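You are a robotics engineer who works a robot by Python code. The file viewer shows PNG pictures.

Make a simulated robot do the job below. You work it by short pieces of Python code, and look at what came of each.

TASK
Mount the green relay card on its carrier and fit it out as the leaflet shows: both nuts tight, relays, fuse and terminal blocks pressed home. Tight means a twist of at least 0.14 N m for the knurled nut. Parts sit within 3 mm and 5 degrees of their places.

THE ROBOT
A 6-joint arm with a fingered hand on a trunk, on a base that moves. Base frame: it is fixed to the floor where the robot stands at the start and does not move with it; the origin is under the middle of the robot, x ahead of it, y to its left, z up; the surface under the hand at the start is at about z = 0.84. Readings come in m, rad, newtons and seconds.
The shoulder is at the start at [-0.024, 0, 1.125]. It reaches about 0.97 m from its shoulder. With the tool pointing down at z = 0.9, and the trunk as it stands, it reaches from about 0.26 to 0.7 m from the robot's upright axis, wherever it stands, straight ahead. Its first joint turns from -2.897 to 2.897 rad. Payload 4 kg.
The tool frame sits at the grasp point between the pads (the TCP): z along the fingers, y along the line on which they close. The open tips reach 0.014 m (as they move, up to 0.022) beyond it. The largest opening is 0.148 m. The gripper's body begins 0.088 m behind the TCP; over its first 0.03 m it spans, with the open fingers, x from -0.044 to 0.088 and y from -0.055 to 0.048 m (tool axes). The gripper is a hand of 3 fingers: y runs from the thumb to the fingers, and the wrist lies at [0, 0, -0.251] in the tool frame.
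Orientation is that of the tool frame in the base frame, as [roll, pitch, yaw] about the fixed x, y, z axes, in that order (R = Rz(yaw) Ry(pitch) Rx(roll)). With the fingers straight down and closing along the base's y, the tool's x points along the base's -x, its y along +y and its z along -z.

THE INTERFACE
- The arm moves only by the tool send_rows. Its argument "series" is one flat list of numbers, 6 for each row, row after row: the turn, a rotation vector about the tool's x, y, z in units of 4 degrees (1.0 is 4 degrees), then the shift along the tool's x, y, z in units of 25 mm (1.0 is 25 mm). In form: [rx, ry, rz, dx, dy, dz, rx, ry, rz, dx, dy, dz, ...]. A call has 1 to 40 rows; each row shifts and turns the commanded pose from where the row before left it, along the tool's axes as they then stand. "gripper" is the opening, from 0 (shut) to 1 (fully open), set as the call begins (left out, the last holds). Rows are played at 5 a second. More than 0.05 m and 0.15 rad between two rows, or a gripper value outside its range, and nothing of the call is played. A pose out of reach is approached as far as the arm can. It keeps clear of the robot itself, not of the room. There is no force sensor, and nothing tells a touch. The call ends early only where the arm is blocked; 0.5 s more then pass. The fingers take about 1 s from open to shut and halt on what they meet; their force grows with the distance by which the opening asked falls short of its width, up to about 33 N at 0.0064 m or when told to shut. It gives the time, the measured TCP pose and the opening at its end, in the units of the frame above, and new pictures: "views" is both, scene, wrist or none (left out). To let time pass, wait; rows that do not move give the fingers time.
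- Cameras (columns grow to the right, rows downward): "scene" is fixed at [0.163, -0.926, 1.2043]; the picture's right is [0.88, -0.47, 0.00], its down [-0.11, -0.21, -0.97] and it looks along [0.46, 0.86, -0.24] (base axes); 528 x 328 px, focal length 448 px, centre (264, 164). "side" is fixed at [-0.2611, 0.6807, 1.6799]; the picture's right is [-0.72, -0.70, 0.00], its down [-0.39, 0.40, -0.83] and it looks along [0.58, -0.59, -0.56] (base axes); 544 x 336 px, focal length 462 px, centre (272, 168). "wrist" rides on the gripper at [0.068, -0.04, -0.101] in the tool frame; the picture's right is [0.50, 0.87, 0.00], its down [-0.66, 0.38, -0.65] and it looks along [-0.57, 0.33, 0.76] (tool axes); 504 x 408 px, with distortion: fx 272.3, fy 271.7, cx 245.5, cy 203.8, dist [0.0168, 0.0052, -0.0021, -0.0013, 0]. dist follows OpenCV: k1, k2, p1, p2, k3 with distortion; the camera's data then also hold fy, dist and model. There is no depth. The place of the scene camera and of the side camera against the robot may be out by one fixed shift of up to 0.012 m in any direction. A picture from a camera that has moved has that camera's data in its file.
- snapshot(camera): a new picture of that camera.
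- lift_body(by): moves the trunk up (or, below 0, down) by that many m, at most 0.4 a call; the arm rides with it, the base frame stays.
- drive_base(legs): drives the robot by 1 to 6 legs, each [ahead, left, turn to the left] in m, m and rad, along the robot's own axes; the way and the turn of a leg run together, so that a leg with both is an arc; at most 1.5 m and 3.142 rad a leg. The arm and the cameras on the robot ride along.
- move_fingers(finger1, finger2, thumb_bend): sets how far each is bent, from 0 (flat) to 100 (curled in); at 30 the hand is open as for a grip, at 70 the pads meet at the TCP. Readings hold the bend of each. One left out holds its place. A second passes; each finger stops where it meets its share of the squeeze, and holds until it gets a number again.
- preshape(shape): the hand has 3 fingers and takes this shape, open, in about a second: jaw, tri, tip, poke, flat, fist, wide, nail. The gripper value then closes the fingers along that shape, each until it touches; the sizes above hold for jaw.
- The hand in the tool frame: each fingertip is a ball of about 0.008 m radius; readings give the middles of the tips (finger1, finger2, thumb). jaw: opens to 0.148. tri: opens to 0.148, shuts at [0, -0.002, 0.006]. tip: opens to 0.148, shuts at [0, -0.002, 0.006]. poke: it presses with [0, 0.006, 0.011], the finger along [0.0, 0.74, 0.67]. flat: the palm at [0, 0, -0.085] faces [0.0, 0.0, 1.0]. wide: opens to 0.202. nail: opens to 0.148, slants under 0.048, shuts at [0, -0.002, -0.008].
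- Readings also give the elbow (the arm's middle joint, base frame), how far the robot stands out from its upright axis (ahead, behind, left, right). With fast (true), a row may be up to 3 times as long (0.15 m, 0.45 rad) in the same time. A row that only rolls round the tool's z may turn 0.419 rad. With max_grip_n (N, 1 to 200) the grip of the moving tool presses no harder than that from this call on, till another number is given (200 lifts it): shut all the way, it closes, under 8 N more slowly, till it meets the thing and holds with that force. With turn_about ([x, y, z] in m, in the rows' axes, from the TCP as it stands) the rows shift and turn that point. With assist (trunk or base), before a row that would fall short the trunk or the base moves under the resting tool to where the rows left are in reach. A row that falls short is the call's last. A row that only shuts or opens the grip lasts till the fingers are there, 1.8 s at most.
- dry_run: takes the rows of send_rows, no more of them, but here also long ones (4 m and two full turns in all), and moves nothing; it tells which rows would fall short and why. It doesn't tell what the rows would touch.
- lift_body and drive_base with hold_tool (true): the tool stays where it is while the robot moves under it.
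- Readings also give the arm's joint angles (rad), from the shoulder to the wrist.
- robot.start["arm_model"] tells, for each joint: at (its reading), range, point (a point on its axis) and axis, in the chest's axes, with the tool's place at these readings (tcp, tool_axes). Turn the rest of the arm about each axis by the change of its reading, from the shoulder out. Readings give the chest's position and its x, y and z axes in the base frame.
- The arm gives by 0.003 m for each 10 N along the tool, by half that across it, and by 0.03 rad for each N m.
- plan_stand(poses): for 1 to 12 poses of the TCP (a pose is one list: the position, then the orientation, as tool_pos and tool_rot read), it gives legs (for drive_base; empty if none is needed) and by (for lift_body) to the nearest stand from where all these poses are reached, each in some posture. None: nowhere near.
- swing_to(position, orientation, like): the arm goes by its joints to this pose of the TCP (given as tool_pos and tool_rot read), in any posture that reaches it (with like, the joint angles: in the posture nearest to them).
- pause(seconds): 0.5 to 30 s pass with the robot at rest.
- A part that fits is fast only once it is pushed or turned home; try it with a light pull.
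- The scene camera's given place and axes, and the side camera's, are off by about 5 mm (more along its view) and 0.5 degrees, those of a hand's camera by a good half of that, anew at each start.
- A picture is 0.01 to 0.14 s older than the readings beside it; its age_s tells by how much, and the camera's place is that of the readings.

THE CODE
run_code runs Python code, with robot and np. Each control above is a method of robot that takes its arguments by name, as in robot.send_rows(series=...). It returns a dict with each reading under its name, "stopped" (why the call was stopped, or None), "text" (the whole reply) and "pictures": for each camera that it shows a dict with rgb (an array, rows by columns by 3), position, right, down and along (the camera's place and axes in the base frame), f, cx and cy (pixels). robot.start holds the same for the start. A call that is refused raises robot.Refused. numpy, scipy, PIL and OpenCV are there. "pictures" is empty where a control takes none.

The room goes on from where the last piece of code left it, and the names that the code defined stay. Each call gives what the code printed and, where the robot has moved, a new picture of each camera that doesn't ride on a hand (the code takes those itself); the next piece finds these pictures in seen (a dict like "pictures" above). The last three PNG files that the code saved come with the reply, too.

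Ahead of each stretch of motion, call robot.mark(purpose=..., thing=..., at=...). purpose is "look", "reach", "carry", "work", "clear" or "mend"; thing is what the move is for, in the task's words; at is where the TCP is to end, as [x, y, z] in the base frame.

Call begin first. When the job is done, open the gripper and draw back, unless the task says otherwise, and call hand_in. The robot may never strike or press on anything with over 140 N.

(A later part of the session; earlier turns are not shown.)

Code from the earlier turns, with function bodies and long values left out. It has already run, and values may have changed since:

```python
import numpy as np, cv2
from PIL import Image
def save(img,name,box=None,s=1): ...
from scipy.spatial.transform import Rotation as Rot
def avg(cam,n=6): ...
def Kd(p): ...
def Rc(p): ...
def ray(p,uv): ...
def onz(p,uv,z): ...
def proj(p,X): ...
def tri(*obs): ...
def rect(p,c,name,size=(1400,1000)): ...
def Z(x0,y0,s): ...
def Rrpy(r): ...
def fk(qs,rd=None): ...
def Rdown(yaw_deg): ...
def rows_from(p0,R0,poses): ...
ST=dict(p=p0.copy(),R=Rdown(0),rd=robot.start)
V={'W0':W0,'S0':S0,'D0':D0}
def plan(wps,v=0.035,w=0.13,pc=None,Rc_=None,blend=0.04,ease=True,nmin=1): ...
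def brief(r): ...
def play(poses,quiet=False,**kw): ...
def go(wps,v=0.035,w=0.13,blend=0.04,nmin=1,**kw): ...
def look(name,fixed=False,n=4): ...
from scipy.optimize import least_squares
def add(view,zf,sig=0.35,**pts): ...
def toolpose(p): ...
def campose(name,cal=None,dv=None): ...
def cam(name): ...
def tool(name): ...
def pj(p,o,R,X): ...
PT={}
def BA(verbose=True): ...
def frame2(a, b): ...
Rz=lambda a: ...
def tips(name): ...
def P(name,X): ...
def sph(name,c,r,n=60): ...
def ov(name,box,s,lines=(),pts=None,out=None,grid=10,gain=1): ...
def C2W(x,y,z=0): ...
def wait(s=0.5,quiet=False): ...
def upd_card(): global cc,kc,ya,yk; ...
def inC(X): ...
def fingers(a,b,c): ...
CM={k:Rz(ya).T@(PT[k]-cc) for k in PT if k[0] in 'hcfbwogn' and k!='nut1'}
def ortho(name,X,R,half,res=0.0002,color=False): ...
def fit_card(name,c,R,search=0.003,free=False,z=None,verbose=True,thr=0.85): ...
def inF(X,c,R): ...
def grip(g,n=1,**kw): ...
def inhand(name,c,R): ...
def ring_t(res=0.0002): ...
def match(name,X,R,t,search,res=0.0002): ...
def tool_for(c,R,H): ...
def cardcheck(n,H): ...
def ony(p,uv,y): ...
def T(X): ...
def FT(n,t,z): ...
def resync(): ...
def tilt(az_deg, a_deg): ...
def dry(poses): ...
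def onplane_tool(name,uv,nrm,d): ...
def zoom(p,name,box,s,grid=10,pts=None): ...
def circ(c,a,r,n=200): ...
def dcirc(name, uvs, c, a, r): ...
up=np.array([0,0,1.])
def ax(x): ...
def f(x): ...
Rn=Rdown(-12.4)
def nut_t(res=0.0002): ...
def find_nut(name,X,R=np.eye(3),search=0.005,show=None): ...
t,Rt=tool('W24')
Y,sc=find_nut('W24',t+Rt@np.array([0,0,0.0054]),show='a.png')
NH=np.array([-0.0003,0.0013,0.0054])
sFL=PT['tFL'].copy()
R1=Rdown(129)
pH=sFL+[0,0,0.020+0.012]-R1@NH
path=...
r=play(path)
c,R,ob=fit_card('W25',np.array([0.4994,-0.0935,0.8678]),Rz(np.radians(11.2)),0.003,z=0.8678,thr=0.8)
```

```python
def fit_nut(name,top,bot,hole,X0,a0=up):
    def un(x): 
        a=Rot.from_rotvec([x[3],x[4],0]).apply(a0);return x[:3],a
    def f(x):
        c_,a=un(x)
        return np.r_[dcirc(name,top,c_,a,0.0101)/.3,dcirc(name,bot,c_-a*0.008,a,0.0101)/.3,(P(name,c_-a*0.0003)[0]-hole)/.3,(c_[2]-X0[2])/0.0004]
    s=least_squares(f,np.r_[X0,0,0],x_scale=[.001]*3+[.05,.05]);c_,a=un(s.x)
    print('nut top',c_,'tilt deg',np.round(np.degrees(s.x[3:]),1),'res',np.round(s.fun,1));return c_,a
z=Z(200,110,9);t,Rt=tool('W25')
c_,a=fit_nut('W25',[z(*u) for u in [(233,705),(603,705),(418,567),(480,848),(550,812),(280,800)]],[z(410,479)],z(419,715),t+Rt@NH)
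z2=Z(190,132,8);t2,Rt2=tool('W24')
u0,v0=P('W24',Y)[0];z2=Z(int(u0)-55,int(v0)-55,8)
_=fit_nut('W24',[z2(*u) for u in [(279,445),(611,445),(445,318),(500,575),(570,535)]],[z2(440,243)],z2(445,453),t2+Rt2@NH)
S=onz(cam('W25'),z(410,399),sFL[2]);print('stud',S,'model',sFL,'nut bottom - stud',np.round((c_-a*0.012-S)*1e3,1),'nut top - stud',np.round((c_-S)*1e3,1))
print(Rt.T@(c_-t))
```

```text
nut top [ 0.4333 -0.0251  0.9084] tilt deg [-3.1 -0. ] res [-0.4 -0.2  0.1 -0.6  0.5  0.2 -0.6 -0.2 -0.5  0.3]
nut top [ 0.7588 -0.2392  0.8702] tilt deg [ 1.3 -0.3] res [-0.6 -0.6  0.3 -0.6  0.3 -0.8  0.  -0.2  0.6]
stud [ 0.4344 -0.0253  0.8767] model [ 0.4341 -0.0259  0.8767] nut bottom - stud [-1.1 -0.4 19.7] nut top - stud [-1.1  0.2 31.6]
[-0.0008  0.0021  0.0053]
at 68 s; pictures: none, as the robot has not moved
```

```python
p1=ST['p']+[0.0011,0.0002,0]
r=go([(p1+[0,0,-0.006],R1),(p1+[0,0,-0.0235],R1)],v=0.005,blend=0.002)
print(r['fingertips'])
look('26',True)
t,Rt=tool('W26');print('tool',t)
c,R,ob=fit_card('W26',c,R,0.003,z=0.8678,thr=0.8)
ov('W26',(200,130,290,220),9,pts=P('W26',[sFL]),out='a.png',gain=1.3)
ov('S26',(160,185,210,230),15,out='b.png',gain=1.3)
```

```text
t=70.0 pos=[0.4378, -0.0242, 0.8911] rot=[3.139, -0.001, -0.891] w=0.014 bend=[66.0, 65.0, 67.0] q=[-1.011, 0.44, 0.0, 2.169, -0.246, 0.478, -2.595] stopped=None | meas-cmd mm [1.4 1.  0.5]
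[[0.0135, 0.009, 0.006], [-0.0147, 0.0091, 0.0061], [-0.0001, -0.0134, 0.0069]]
26 cam in tool [ 0.0676 -0.0382 -0.1005] rot meas-cmd deg [-0.14  0.01  0.04]
tool [ 0.4367 -0.0241  0.8903]
W26 card [ 0.4995 -0.0923  0.8681] rpy [ 0.    0.   11.51] sd [ 0.7  0.2  0.6  1.   1.  11.3] ['cap1', 'cap2'] rms 0.11
at 70 s; pictures: scene, side, a.png, b.png
```

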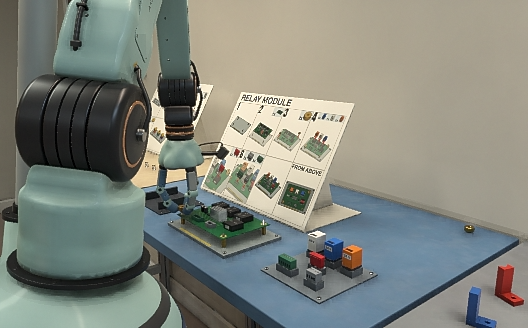

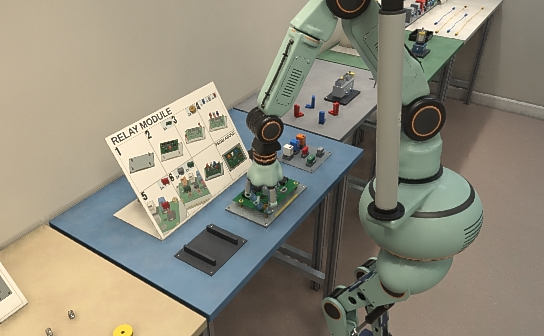

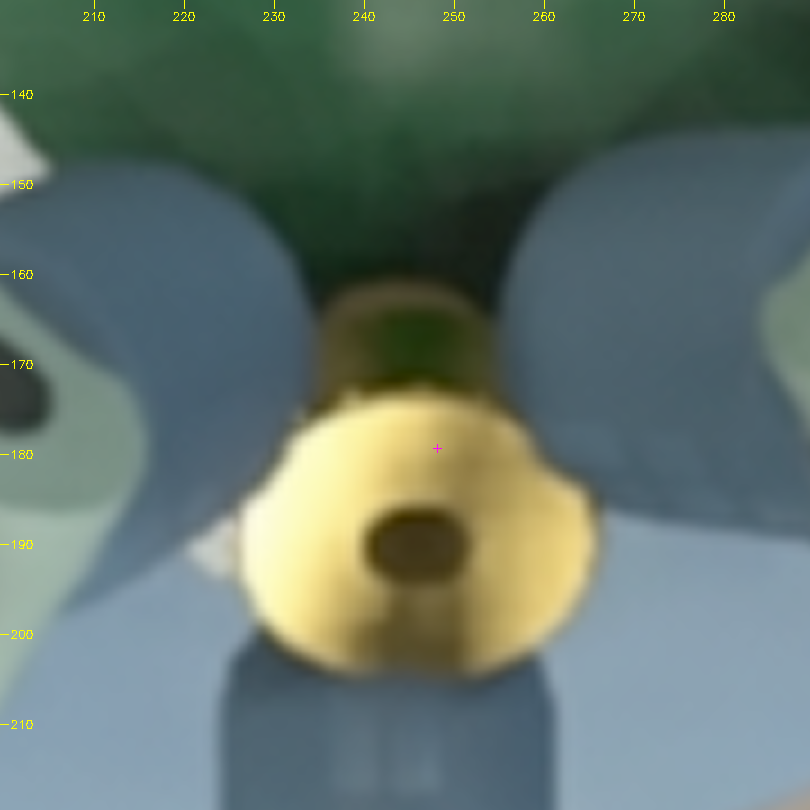

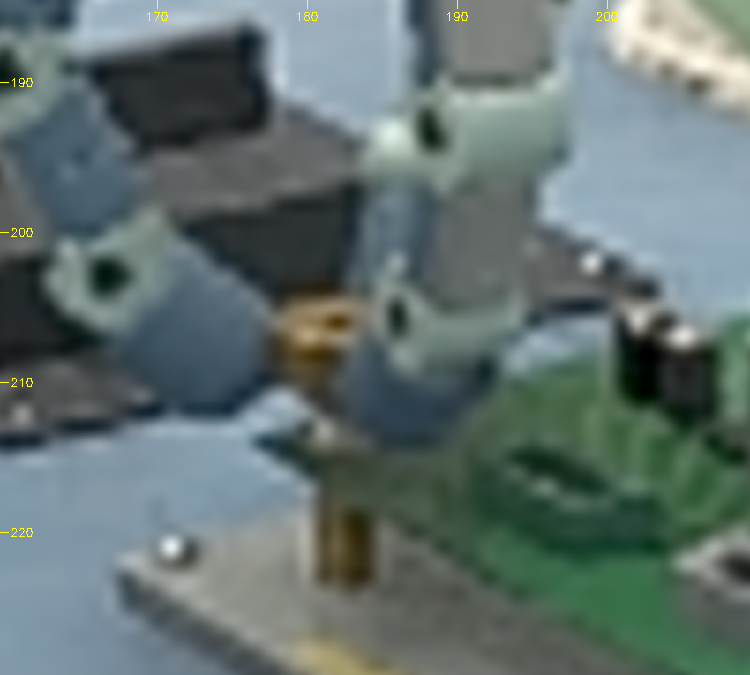

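```python
robot.mark(purpose='work',thing='knurled nut on the front left stud',at=[sFL[0],sFL[1],0.886])
def yaw_of(R): return np.degrees(np.arctan2(-R[1,0],-R[0,0]))
def turn_path(axis_xy,off,y0,y1,z0,z1,step=20):
    n=int(np.ceil(abs(y1-y0)/step))+1
    wt=np.ones(n);wt[0]=wt[-1]=.5 if n>2 else 1
    ss=np.cumsum(wt)/wt.sum();out=[]
    for s_ in ss:
        R_=Rdown(y0+(y1-y0)*s_);p=np.r_[axis_xy,0]-R_@np.r_[off,0];p[2]=z0+(z1-z0)*s_;out.append((p,R_))
    return out
def hole_px(name,guess=(245,189),w=11):
    img=V[name]['rgb'].astype(float)[...,0];u0,v0=int(round(guess[0])),int(round(guess[1]))
    sub=cv2.resize(img[v0-w:v0+w+1,u0-w:u0+w+1],None,fx=6,fy=6,interpolation=cv2.INTER_CUBIC)
    lo=np.percentile(sub[30:-30,30:-30],10);hi=np.median(np.r_[sub[:,8],sub[:,-9]]);m=(sub<lo+0.35*(hi-lo)).astype(np.uint8)
    n,lab,stt,cen=cv2.connectedComponentsWithStats(m);k=min(range(1,n),key=lambda i:np.linalg.norm(cen[i]-sub.shape[0]/2)+(1e3 if stt[i,4]<300 else 0))
    return (cen[k]+.5)/6-.5+[u0-w,v0-w]
print(hole_px('W25'),hole_px('W26'))
off=np.array([-0.0008,0.0021]);axc=(ST['p']+ST['R']@np.r_[off,0])[:2];print('axis cmd',axc,'stud',sFL)
axc=(axc+sFL[:2]-0.0005)/2
YAW=129;z0=ST['p'][2]
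path=turn_path(axc,off,129,9,z0-0.0008,z0-0.0018)
print(dry(path))
r=play(path,max_grip_n=12);YAW=9
print(r['fingertips'])
look('27',True)
print(hole_px('W27'),tool('W27')[0])
ov('W27',(200,130,290,220),9,pts=P('W27',[sFL]),out='a.png',gain=1.3)
ov('S27',(160,185,210,230),15,out='b.png',gain=1.3)
```

```text
[246.3655 189.3173] [246.2507 193.1636]
axis cmd [ 0.4342 -0.0259] stud [ 0.4341 -0.0259  0.8767]
every row is in reach
t=71.7 pos=[0.4332, -0.027, 0.887] rot=[-3.135, -0.001, -2.983] w=0.0148 bend=[66.0, 66.0, 67.0] q=[-1.012, 0.44, 0.0, 2.183, -0.257, 0.466, -0.489] stopped=None | meas-cmd mm [-0.2  1.3 -1.8]
[[0.0138, 0.0076, 0.0061], [-0.014, 0.0092, 0.0061], [0.0002, -0.0123, 0.0049]]
27 cam in tool [ 0.0679 -0.0405 -0.1015] rot meas-cmd deg [-0.24  0.01  0.01]
[246.5032 189.1055] [ 0.4336 -0.0275  0.8871]
at 72 s; pictures: scene, side, a.png, b.png
```

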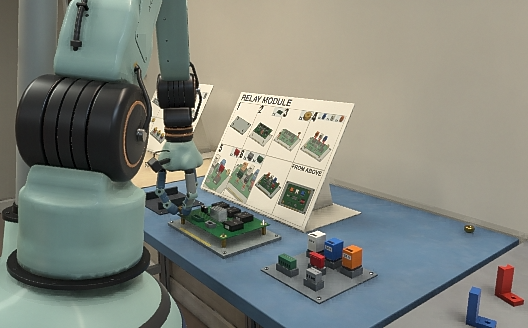

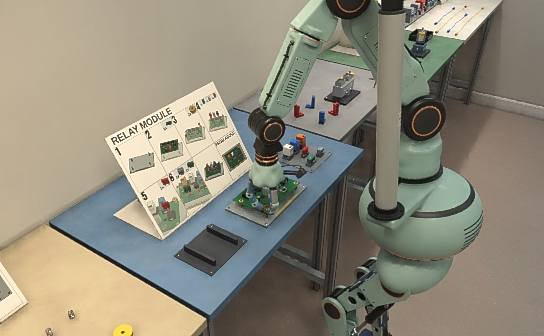

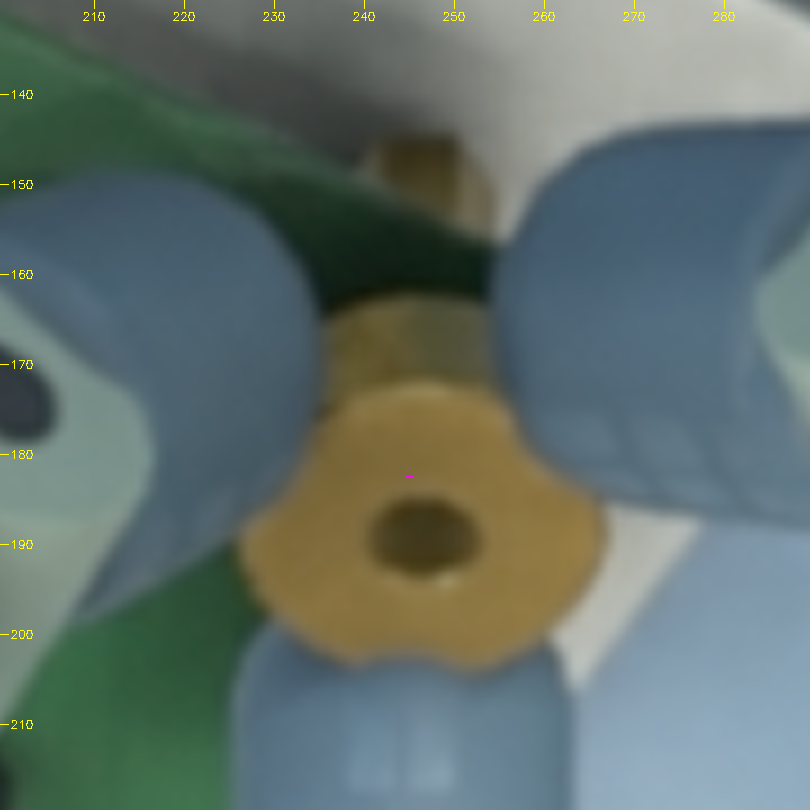

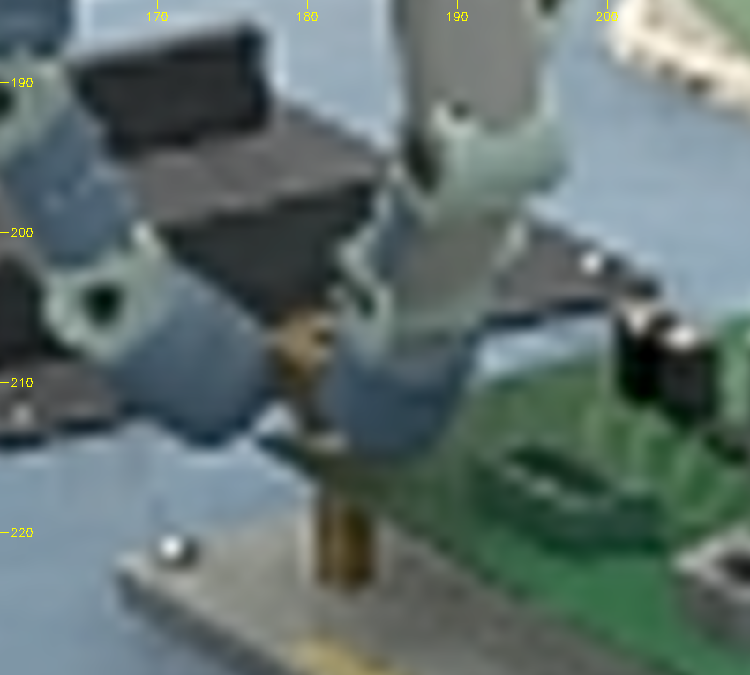

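```python
z0=ST['p'][2]
path=turn_path(axc,off,9,-91,z0-0.0008,z0-0.0025)
r=play(path,max_grip_n=20);YAW=-91
print(r['fingertips'])
look('28',True)
print(hole_px('W28'),tool('W28')[0])
c,R,ob=fit_card('W28',c,Rz(np.radians(11.2)),0.003,z=0.8678,thr=0.8)
ov('W28',(200,130,290,220),9,pts=P('W28',[sFL]),out='a.png',gain=1.3)
ov('S28',(160,185,210,230),15,out='b.png',gain=1.3)
ov('W28',(0,0,504,408),2,pts=P('W28',[c+R@CM[k] for k in CM]+[PT[k] for k in PT if k[0] in 'spt']),out='c.png',grid=20)
```

```text
t=73.3 pos=[0.4316, -0.0241, 0.8862] rot=[-3.137, 0.0, 1.55] w=0.0147 bend=[67.0, 66.0, 67.0] q=[-1.019, 0.445, 0.0, 2.18, -0.246, 0.461, 1.258] stopped=None | meas-cmd mm [-0.2  1.2 -0.1]
[[0.0134, 0.0075, 0.0048], [-0.0139, 0.0079, 0.005], [0.0004, -0.0121, 0.0051]]
28 cam in tool [ 0.0669 -0.0396 -0.1021] rot meas-cmd deg [-0.08  0.36 -0.18]
[245.7214 191.0387] [ 0.4311 -0.0244  0.8864]
W28 card [ 0.4981 -0.0933  0.8673] rpy [ 0.    0.01 11.01] sd [0.3 0.3 0.3 0.9 1.  1.6] ['hFR', 'bL', 'bB', 'wB', 'cap1', 'cap2'] rms 0.09
at 73 s; pictures: scene, side, a.png, b.png, c.png
```

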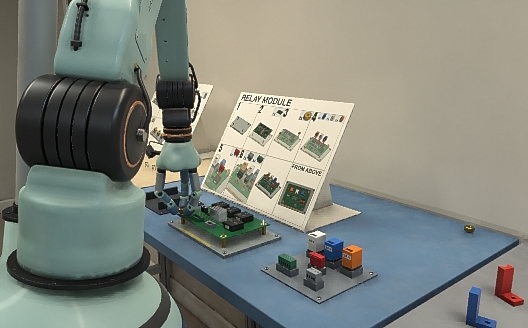

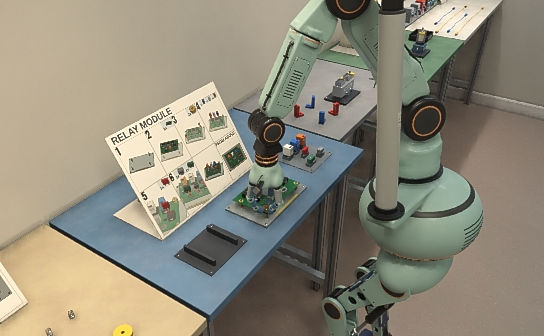

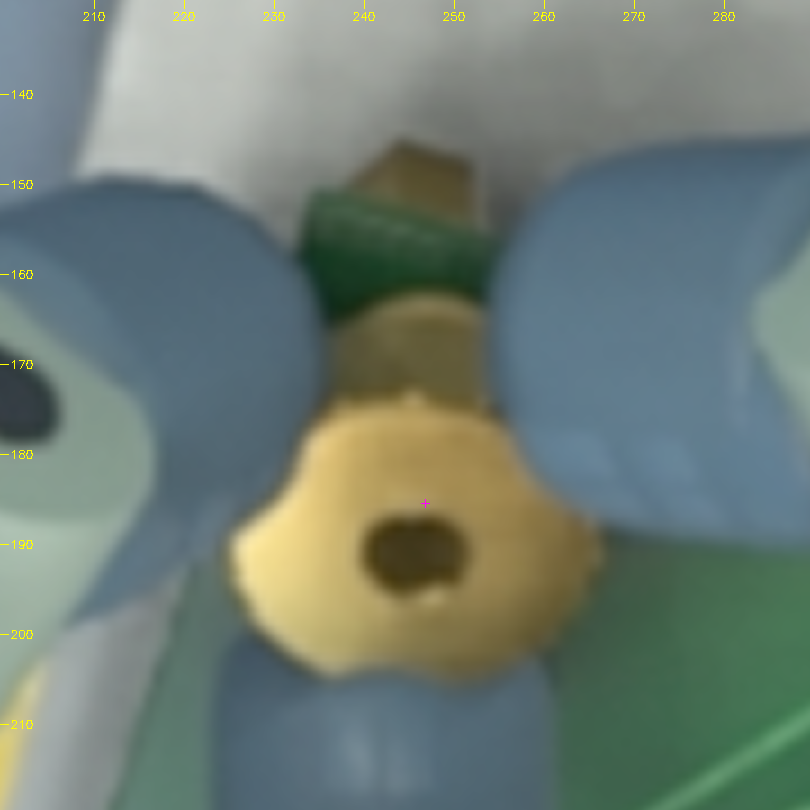

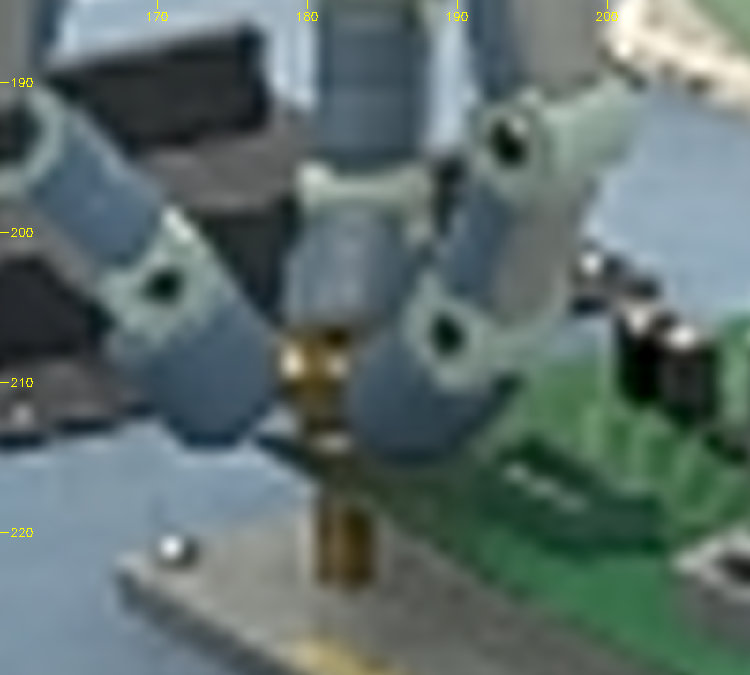

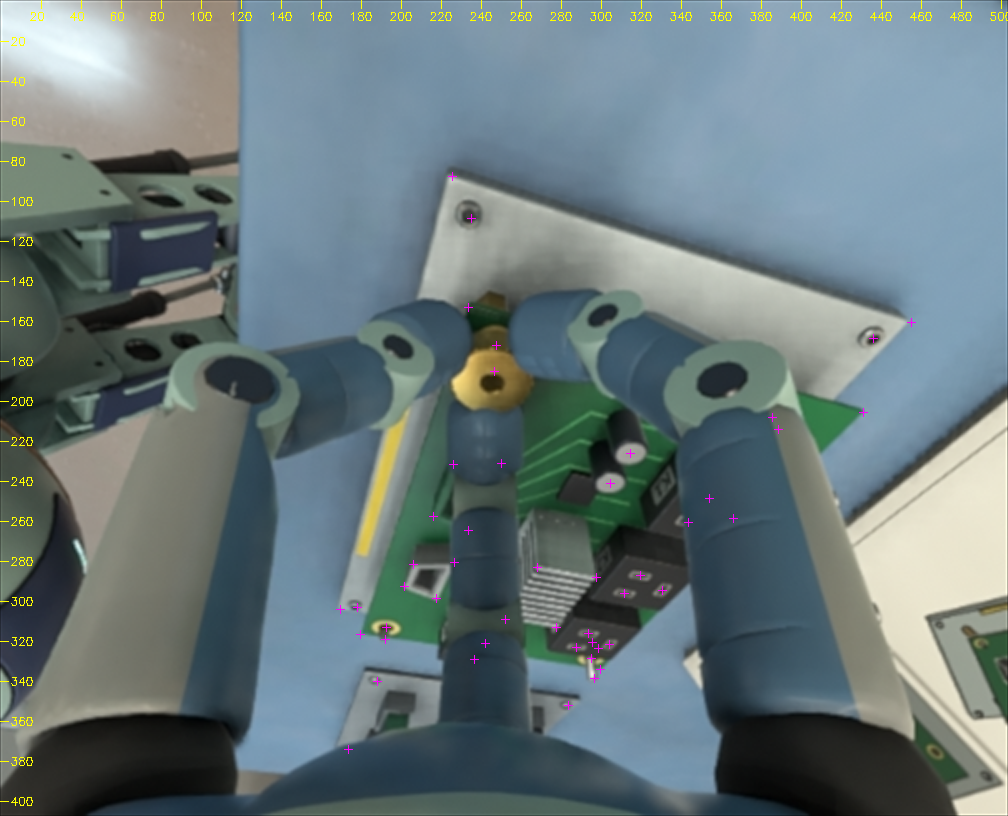

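```python
for k,v in (('scFL','W28'),):
    pass
g=np.arange(-22,23)*0.0002;rr=np.hypot(*np.meshgrid(g,g))
def screw_uv(name,k,show=False):
    o=ortho(name,PT[k],np.eye(3),0.008,0.0002);
    t=cv2.GaussianBlur(np.float32(rr>0.0019),(0,0),2)[8:-8,8:-8]*100
    m=cv2.matchTemplate(o,t,cv2.TM_CCOEFF_NORMED);n=m.shape[0]//2
    m=m*(np.hypot(*np.meshgrid(np.arange(-n,n+1),np.arange(-n,n+1)))<15)
    j,i=np.unravel_index(np.argmax(m),m.shape)
    return P(name,PT[k]+0.0002*np.array([i-n,j-n,0]))[0],m[j,i]
ims=[]
for n in ('W27','W28'):
    ims.append(ov(n,(130,40,470,260),3.6,pts=P(n,[PT[k] for k in PT if k[0] in 'sp']),grid=20))
Image.fromarray(ims[0]).save('a.png');Image.fromarray(ims[1]).save('b.png')
for n in ('W27','W28'):
    for k in ('scFL','scBL','scFR'): print(n,k,screw_uv(n,k),P(n,PT[k]))
```

```text
W27 scFL (array([295.1079, 145.9367]), np.float32(0.50145423)) [[292.8638 150.2284]]
W27 scBL (array([209.2232, 266.7602]), np.float32(0.93368196)) [[209.3535 266.6509]]
W27 scFR (array([-300.9562, -178.1884]), np.float32(0.0)) [[-256.5119 -131.1346]]
W28 scFL (array([234.2495, 107.8791]), np.float32(0.8657709)) [[235.0984 108.7564]]
W28 scBL (array([436.1227, 169.414 ]), np.float32(0.9486369)) [[436.2733 168.6707]]
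W28 scFR (array([176.7853, 303.5709]), np.float32(0.9235295)) [[178.2831 303.091 ]]
at 73 s; pictures: a.png, b.png
```

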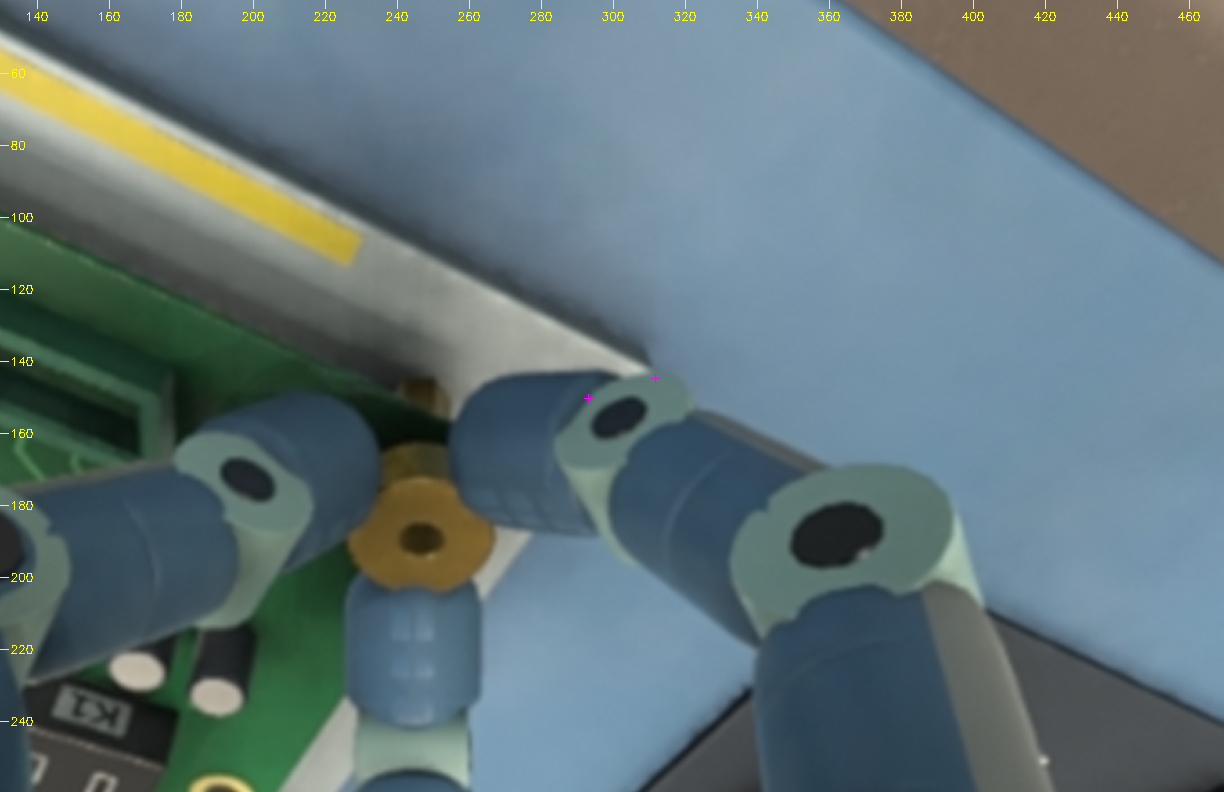

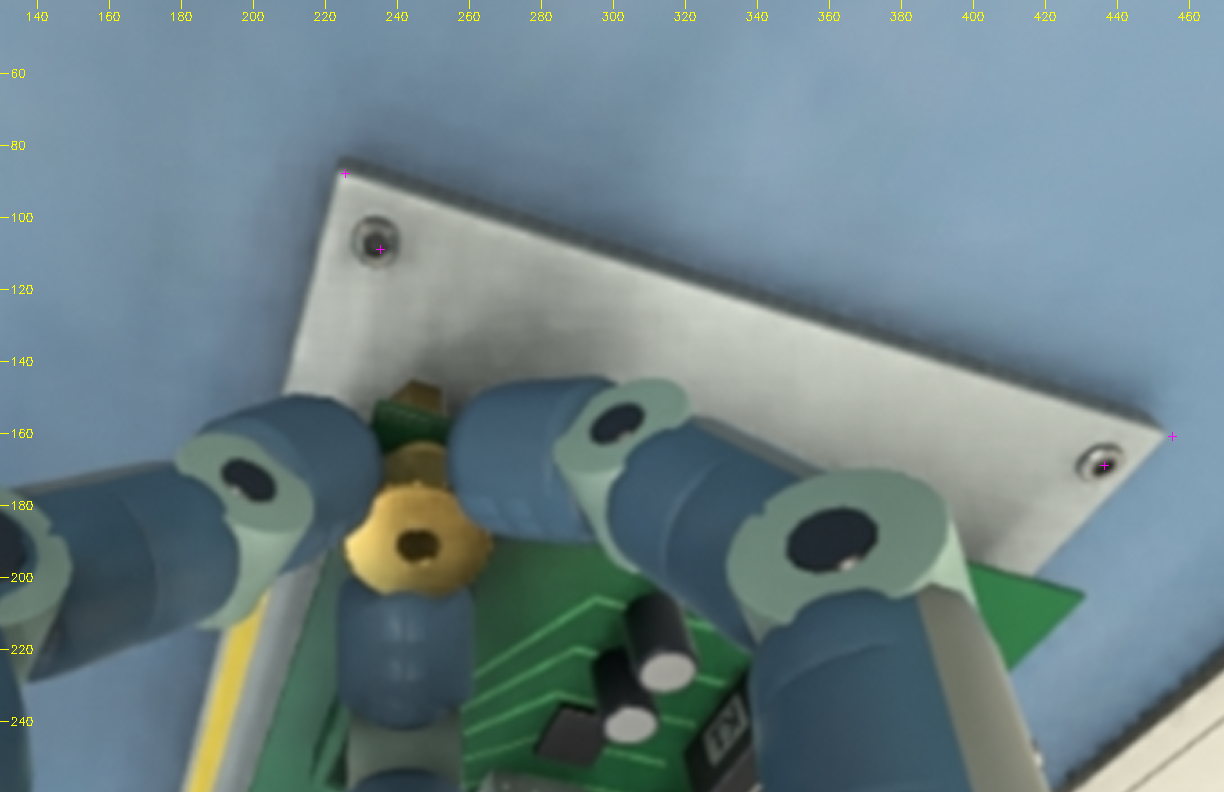

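```python
def nut_h(name,axis,guess=(245,190)):
    uv=hole_px(name,guess);zs=np.arange(0.874,0.892,0.00005)
    q_=P(name,np.c_[np.tile(axis[:2],(len(zs),1)),zs]);i=np.argmin(np.linalg.norm(q_-uv,axis=1))
    return zs[i],np.round(uv,2),np.round(q_[i]-uv,1)
z0=ST['p'][2]
path=turn_path(axc,off,-91,-186,z0,z0-0.0002)
print(dry(path))
r=play(path);YAW=-186
print(r['fingertips'])
look('29',True)
for n in ('W26','W27','W28','W29'): print(n,nut_h(n,sFL),tool(n)[0][2])
ov('W29',(200,130,290,220),9,pts=P('W29',[sFL]),out='a.png',gain=1.3)
ov('S29',(160,185,210,230),15,out='b.png',gain=1.3)
```

```text
every row is in reach
t=74.8 pos=[0.4348, -0.0218, 0.8865] rot=[-3.138, 0.004, -0.106] w=0.0148 bend=[67.0, 66.0, 67.0] q=[-1.012, 0.449, 0.0, 2.173, -0.244, 0.461, 2.906] stopped=None | meas-cmd mm [-0.1  2.3  0.4]
[[0.0134, 0.0075, 0.0048], [-0.0139, 0.0079, 0.005], [0.0004, -0.0121, 0.0051]]
29 cam in tool [ 0.0691 -0.0384 -0.1011] rot meas-cmd deg [ 0.17  0.17 -0.12]
W26 (np.float64(0.8885499999999984), array([246.19, 193.76]), array([ 2.2, -0.1])) 0.8903119680294103
W27 (np.float64(0.8822999999999991), array([246.5 , 189.11]), array([-1.6,  0. ])) 0.8871136839310718
W28 (np.float64(0.8812999999999992), array([245.71, 191.03]), array([ 1.1, -0. ])) 0.8863919253718958
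W29 (np.float64(0.8822499999999991), array([245. , 191.5]), array([ 3.6, -0. ])) 0.8860113490636247
at 75 s; pictures: scene, side, a.png, b.png
```

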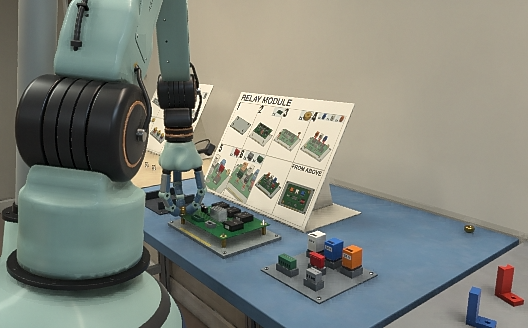

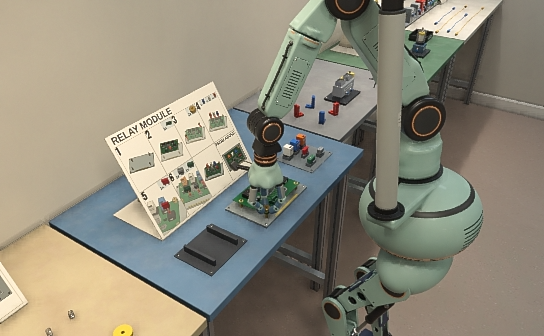

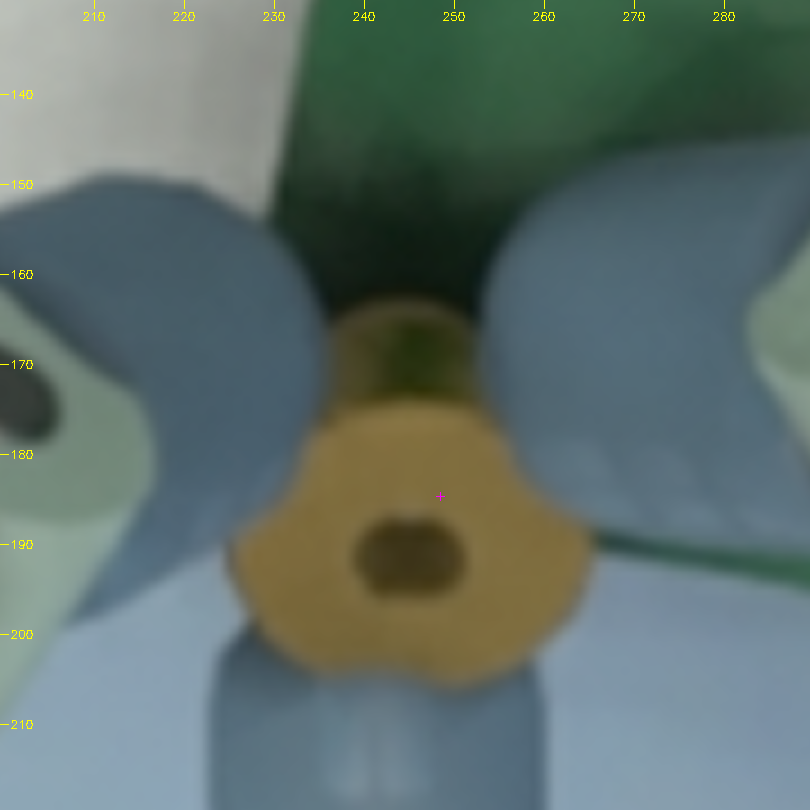

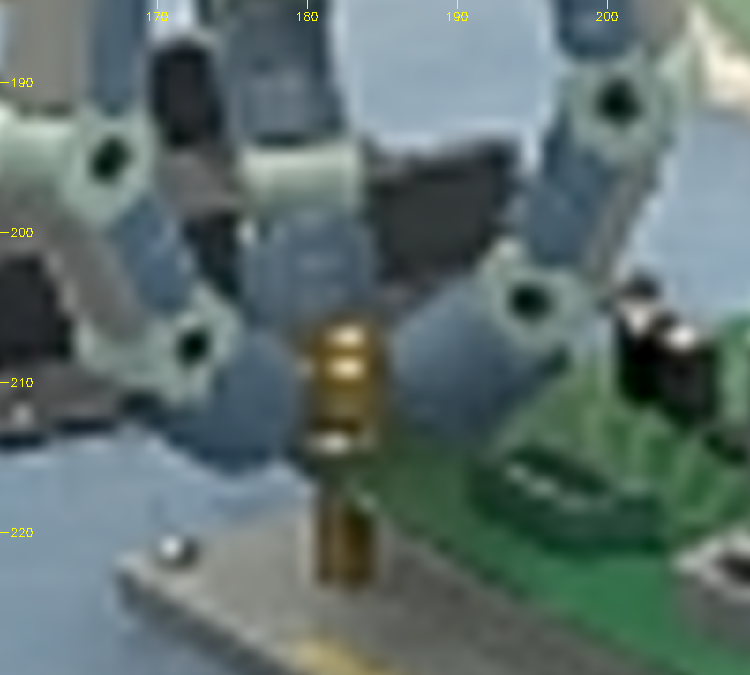

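```python
r=grip(0.18)
z0=ST['p'][2]
V['S30']=avg('scene',6)
path=turn_path(axc,np.array([0,0.0005]),-186,140,z0+0.002,z0+0.002,step=22)
print(dry(path))
r=play(path);YAW=140
look('31',True,n=6)
print(nut_h('W31',sFL,(244,188)),tool('W31')[0])
c,R,ob=fit_card('W31',c,Rz(np.radians(11.2)),0.003,z=0.8678,thr=0.8)
ov('W31',(200,130,290,220),9,pts=P('W31',[sFL]),out='a.png',gain=1.3)
def nutlines(n,ax_,ztop): return [P(n,circ(np.r_[ax_[:2],ztop-h_],up,r_)) for h_,r_ in ((0,.0101),(.008,.0101),(.012,.0057))]
ov('S30',(170,200,195,225),30,nutlines('S30',sFL,0.8815),out='b.png',gain=1.3,grid=5)
ov('S30',(170,200,195,225),30,out='c.png',gain=1.3,grid=5)
```

```text
t=76.1 pos=[0.4353, -0.0236, 0.8853] rot=[-3.139, 0.001, -0.101] w=0.0263 bend=[63.0, 63.0, 63.0] q=[-1.012, 0.45, 0.0, 2.173, -0.248, 0.459, 2.902] stopped=None 
 tips [[0.0183, 0.0098, 0.0061], [-0.0178, 0.009, 0.0062], [0.0002, -0.0205, 0.0062]] | meas-cmd mm [ 0.4  0.5 -0.8]
every row is in reach
Traceback (most recent call last):
  File "code55", line 7, in <module>
    r=play(path);YAW=140
  File "code9", line 32, in play
    r=robot.send_rows(series=rows_from(ST['p'],ST['R'],ch),**kw)
Refused: row 1 steps farther than a row can; nothing moved
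at 76 s; pictures: scene, side
```

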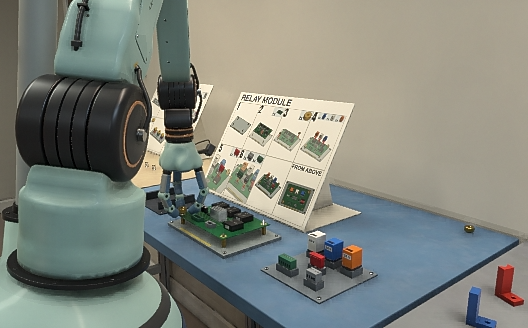

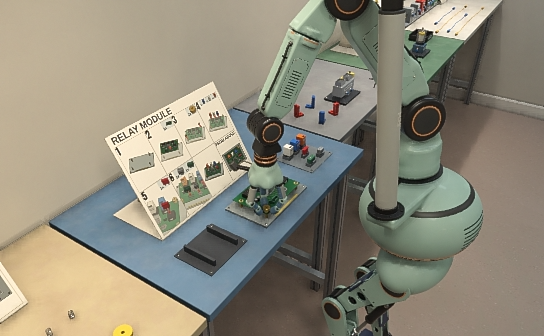

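```python
look('30',True,n=6)
print(nut_h('W30',sFL,(244,190)),tool('W30')[0])
def nutlines(n,ax_,ztop): return [P(n,circ(np.r_[ax_[:2],ztop-h_],up,r_)) for h_,r_ in ((0,.0101),(.008,.0101),(.012,.0057))]
ov('W30',(200,130,290,220),9,nutlines('W30',sFL,0.8815),pts=P('W30',[sFL]),out='a.png',gain=1.3)
a_=ov('S30',(170,200,195,225),24,nutlines('S30',sFL,0.8815),gain=1.3,grid=5)
b_=ov('S30',(170,200,195,225),24,gain=1.3,grid=5)
Image.fromarray(np.hstack([a_,b_])).save('b.png')
```

```text
30 cam in tool [ 0.0682 -0.0409 -0.101 ] rot meas-cmd deg [0.25 0.18 0.33]
(np.float64(0.8824999999999991), array([243.78, 193.39]), array([ 4., -0.])) [ 0.4352 -0.0229  0.8851]
at 76 s; pictures: a.png, b.png
```

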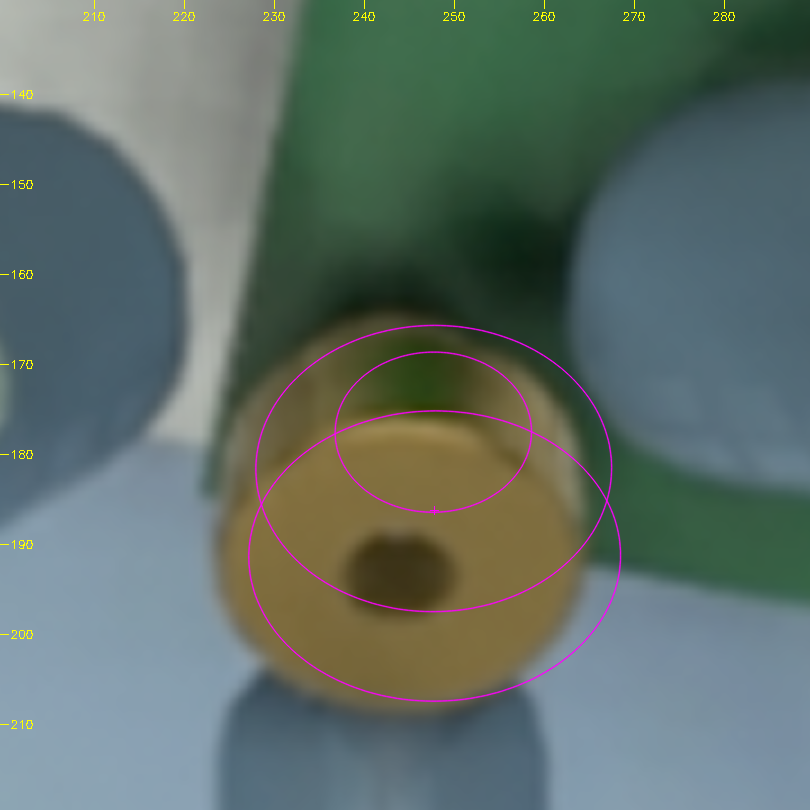

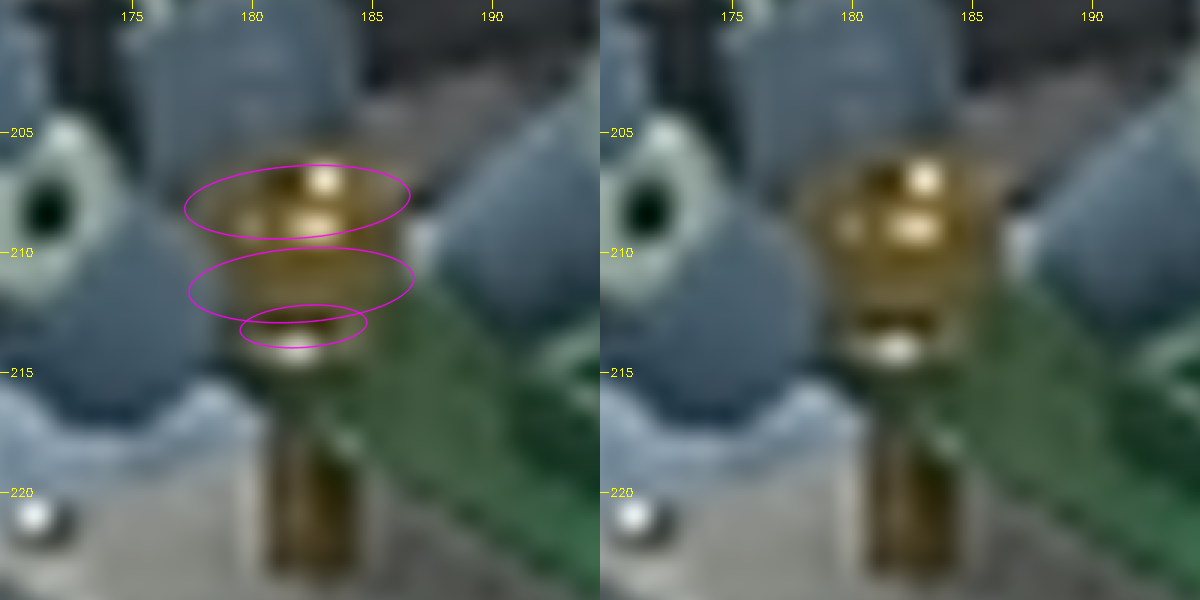

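```python
axc=np.array([0.4333,-0.0260]);sFLr=np.array([0.4334,-0.0249,sFL[2]])
def roll_path(p1,y0,y1,step=22,dz=0):
    """first row shifts (small turn), the others only roll; dz is spread over the turn"""
    sg=np.sign(y1-y0);out=[(np.array(p1,float),Rdown(y0+sg*8))];rest=abs(y1-y0)-8
    n=int(np.ceil(rest/step+0.5));wt=np.ones(n);wt[-1]=.5;ss=np.cumsum(wt)/wt.sum()
    for s_ in ss: out.append((np.array(p1,float)+[0,0,dz*s_],Rdown(y0+sg*(8+rest*s_))))
    return out
r=play(roll_path(np.r_[axc,0.8875],-186,142));YAW=142
look('31',True,n=4);print(nut_h('W31',sFLr,(244,188)),tool('W31')[0])
r=grip(0.0,max_grip_n=12)
look('32');print(nut_h('W32',sFLr,(244,188)),tool('W32')[0])
ov('W31',(200,130,290,220),7,nutlines('W31',sFLr,0.882),out='a.png',gain=1.3)
ov('W32',(200,130,290,220),7,nutlines('W32',sFLr,0.882),out='b.png',gain=1.3)
```

```text
t=80.0 pos=[0.4336, -0.0241, 0.8881] rot=[3.139, -0.002, -0.658] w=0.0269 bend=[63.0, 63.0, 63.0] q=[-1.016, 0.443, 0.0, 2.178, -0.257, 0.466, -2.812] stopped=None | meas-cmd mm [0.3 1.9 0.6]
31 cam in tool [ 0.0685 -0.0387 -0.1011] rot meas-cmd deg [-0.13  0.06  0.32]
(np.float64(0.883149999999999), array([242.1, 187.5]), array([ 1.4, -0. ])) [ 0.4335 -0.0247  0.8876]
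t=80.9 pos=[0.4335, -0.0243, 0.8878] rot=[3.14, -0.003, -0.663] w=0.0163 bend=[66.0, 66.0, 65.0] q=[-1.016, 0.443, 0.0, 2.178, -0.257, 0.464, -2.808] stopped=None 
 tips [[0.0131, 0.0081, 0.0067], [-0.0145, 0.008, 0.0065], [-0.0001, -0.0163, 0.0056]] | meas-cmd mm [0.2 1.7 0.3]
32 cam in tool [ 0.0697 -0.0384 -0.1008] rot meas-cmd deg [-0.18  0.08  0.09]
(np.float64(0.882899999999999), array([241.82, 187.88]), array([ 1.4, -0. ])) [ 0.4337 -0.0248  0.8874]
at 81 s; pictures: scene, side, a.png, b.png
```

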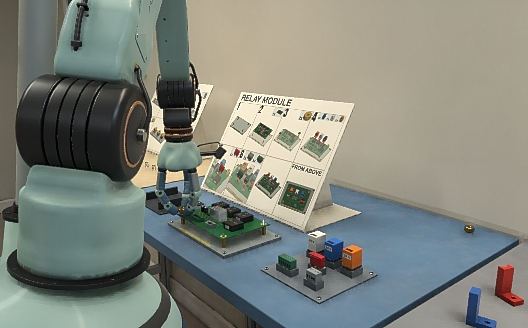

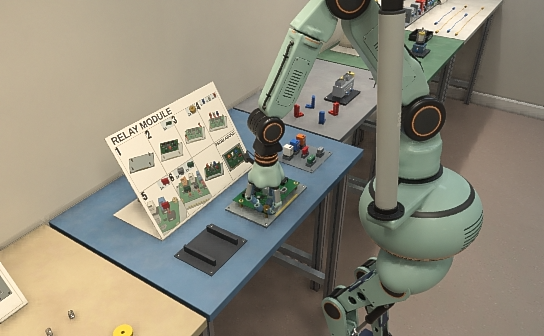

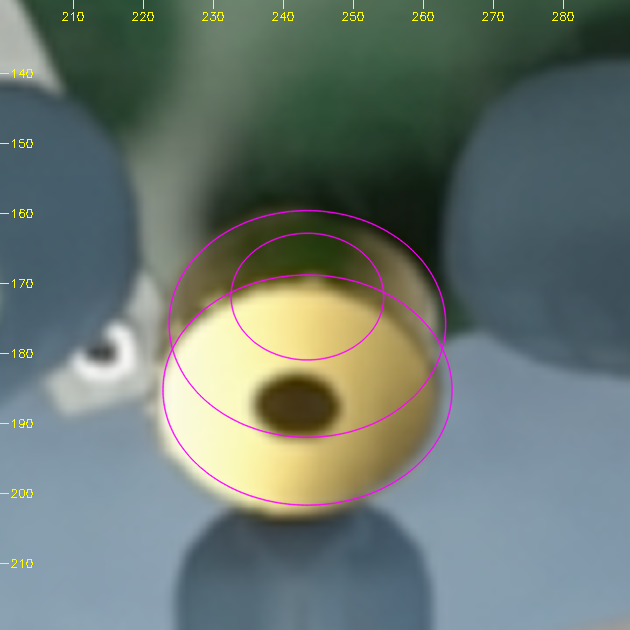

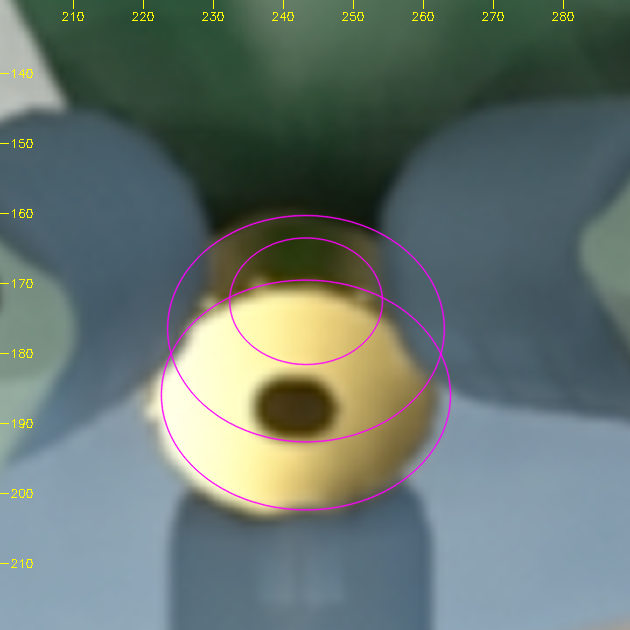

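```python
r=play(roll_path(np.r_[axc,0.887],142,-186,step=20,dz=-0.0018),max_grip_n=20);YAW=-186
print(r['fingertips'])
look('33',True,n=6);print(nut_h('W33',sFLr,(244,188)),tool('W33')[0])
ov('W33',(200,130,290,220),7,nutlines('W33',sFLr,0.882),out='a.png',gain=1.3)
Image.fromarray(np.hstack([ov(n,(170,200,195,225),20,gain=1.3,grid=5) for n in ('S29','S33')])).save('b.png')
```

```text
t=85.0 pos=[0.4342, -0.0266, 0.8854] rot=[3.139, -0.002, -0.11] w=0.0184 bend=[68.0, 67.0, 65.0] q=[-1.014, 0.449, 0.0, 2.18, -0.262, 0.457, 2.927] stopped=None | meas-cmd mm [ 0.9 -0.6  0.2]
[[0.0109, 0.0082, 0.004], [-0.0141, 0.0046, 0.0064], [0.0, -0.015, 0.0052]]
33 cam in tool [ 0.0682 -0.0388 -0.1015] rot meas-cmd deg [-0.22 -0.08 -0.26]
(np.float64(0.8819499999999991), array([240.3 , 189.18]), array([-0.4, -0. ])) [ 0.4339 -0.0263  0.885 ]
at 85 s; pictures: scene, side, a.png, b.png
```

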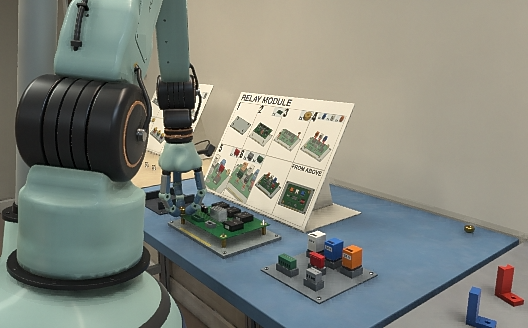

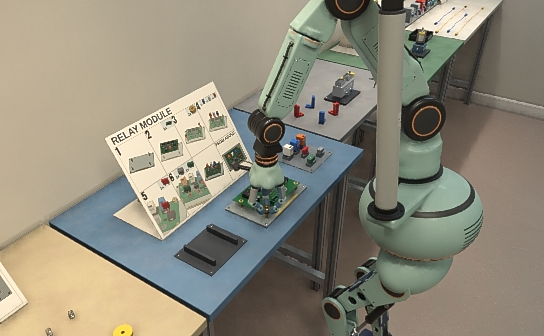

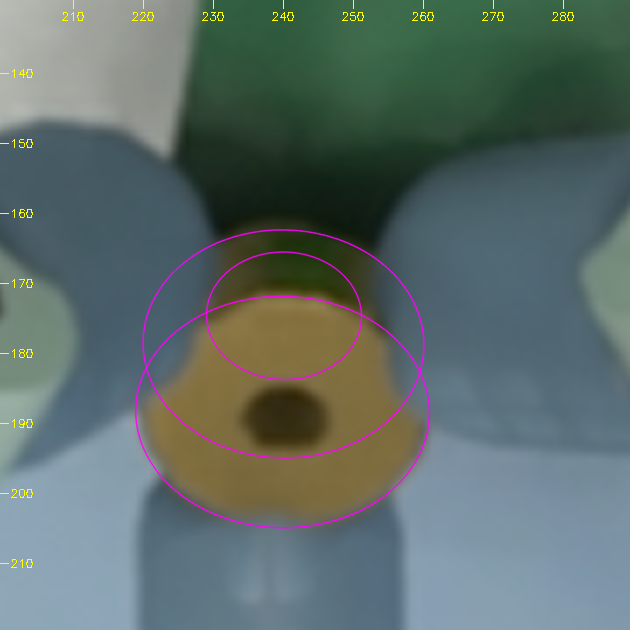

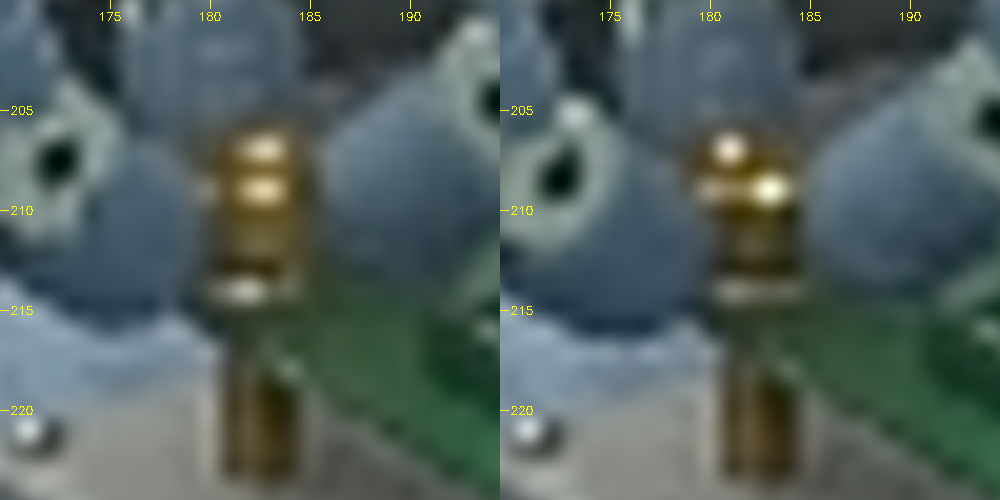

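```python
r=go([(ST['p']+[0,0,0.003],None)],v=0.003)
print(r['fingertips'])
look('34',True,n=6);print(nut_h('W34',sFLr,(241,187)),tool('W34')[0])
Image.fromarray(np.hstack([ov(n,(190,110,300,220),6,gain=1.3) for n in ('W33','W34')])).save('a.png')
Image.fromarray(np.hstack([ov(n,(170,200,195,225),20,gain=1.3,grid=5) for n in ('S33','S34')])).save('b.png')
for n in ('W29','W30','W31','W32','W33','W34'):
    try:
        c_,R_,ob=fit_card(n,np.array([0.4990,-0.0930,0.8678]),Rz(np.radians(11.2)),0.003,z=0.8678,thr=0.8,verbose=False);print(n,{k:np.round(v,2) for k,v in ob.items()})
    except Exception as e: print(n,e)
```

```text
t=86.0 pos=[0.4343, -0.0255, 0.8868] rot=[3.138, -0.002, -0.104] w=0.0173 bend=[67.0, 67.0, 65.0] q=[-1.016, 0.443, 0.0, 2.182, -0.264, 0.461, 2.923] stopped=None | meas-cmd mm [ 1.   0.5 -1.4]
[[0.0129, 0.0077, 0.0041], [-0.0127, 0.0084, 0.0063], [-0.0003, -0.0166, 0.0049]]
34 cam in tool [ 0.0679 -0.0387 -0.1011] rot meas-cmd deg [-0.22 -0.2   0.09]
(np.float64(0.8817499999999991), array([240.75, 187.  ]), array([0.3, 0. ])) [ 0.4338 -0.0258  0.8865]
W29 {'oR': array([400.94,  31.52]), 'oL': array([367.  ,  22.63]), 'cap1': array([333.98, 115.56]), 'cap2': array([303.19, 108.54])}
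W30 {'oR': array([400.5 ,  34.11]), 'oL': array([366.61,  24.83]), 'cap1': array([333.24, 117.75]), 'cap2': array([302.49, 110.45])}
W31 {'cap1': array([268.77,  75.46]), 'cap2': array([235.68,  87.78])}
W32 {'cap1': array([267.84,  75.61]), 'cap2': array([234.69,  88.09])}
W33 {'oR': array([396.58,  24.63]), 'cap1': array([329.52, 111.83]), 'cap2': array([297.95, 104.84])}
W34 {'cap1': array([329.77, 109.79]), 'cap2': array([298.55, 102.61])}
at 86 s; pictures: scene, side, a.png, b.png
```

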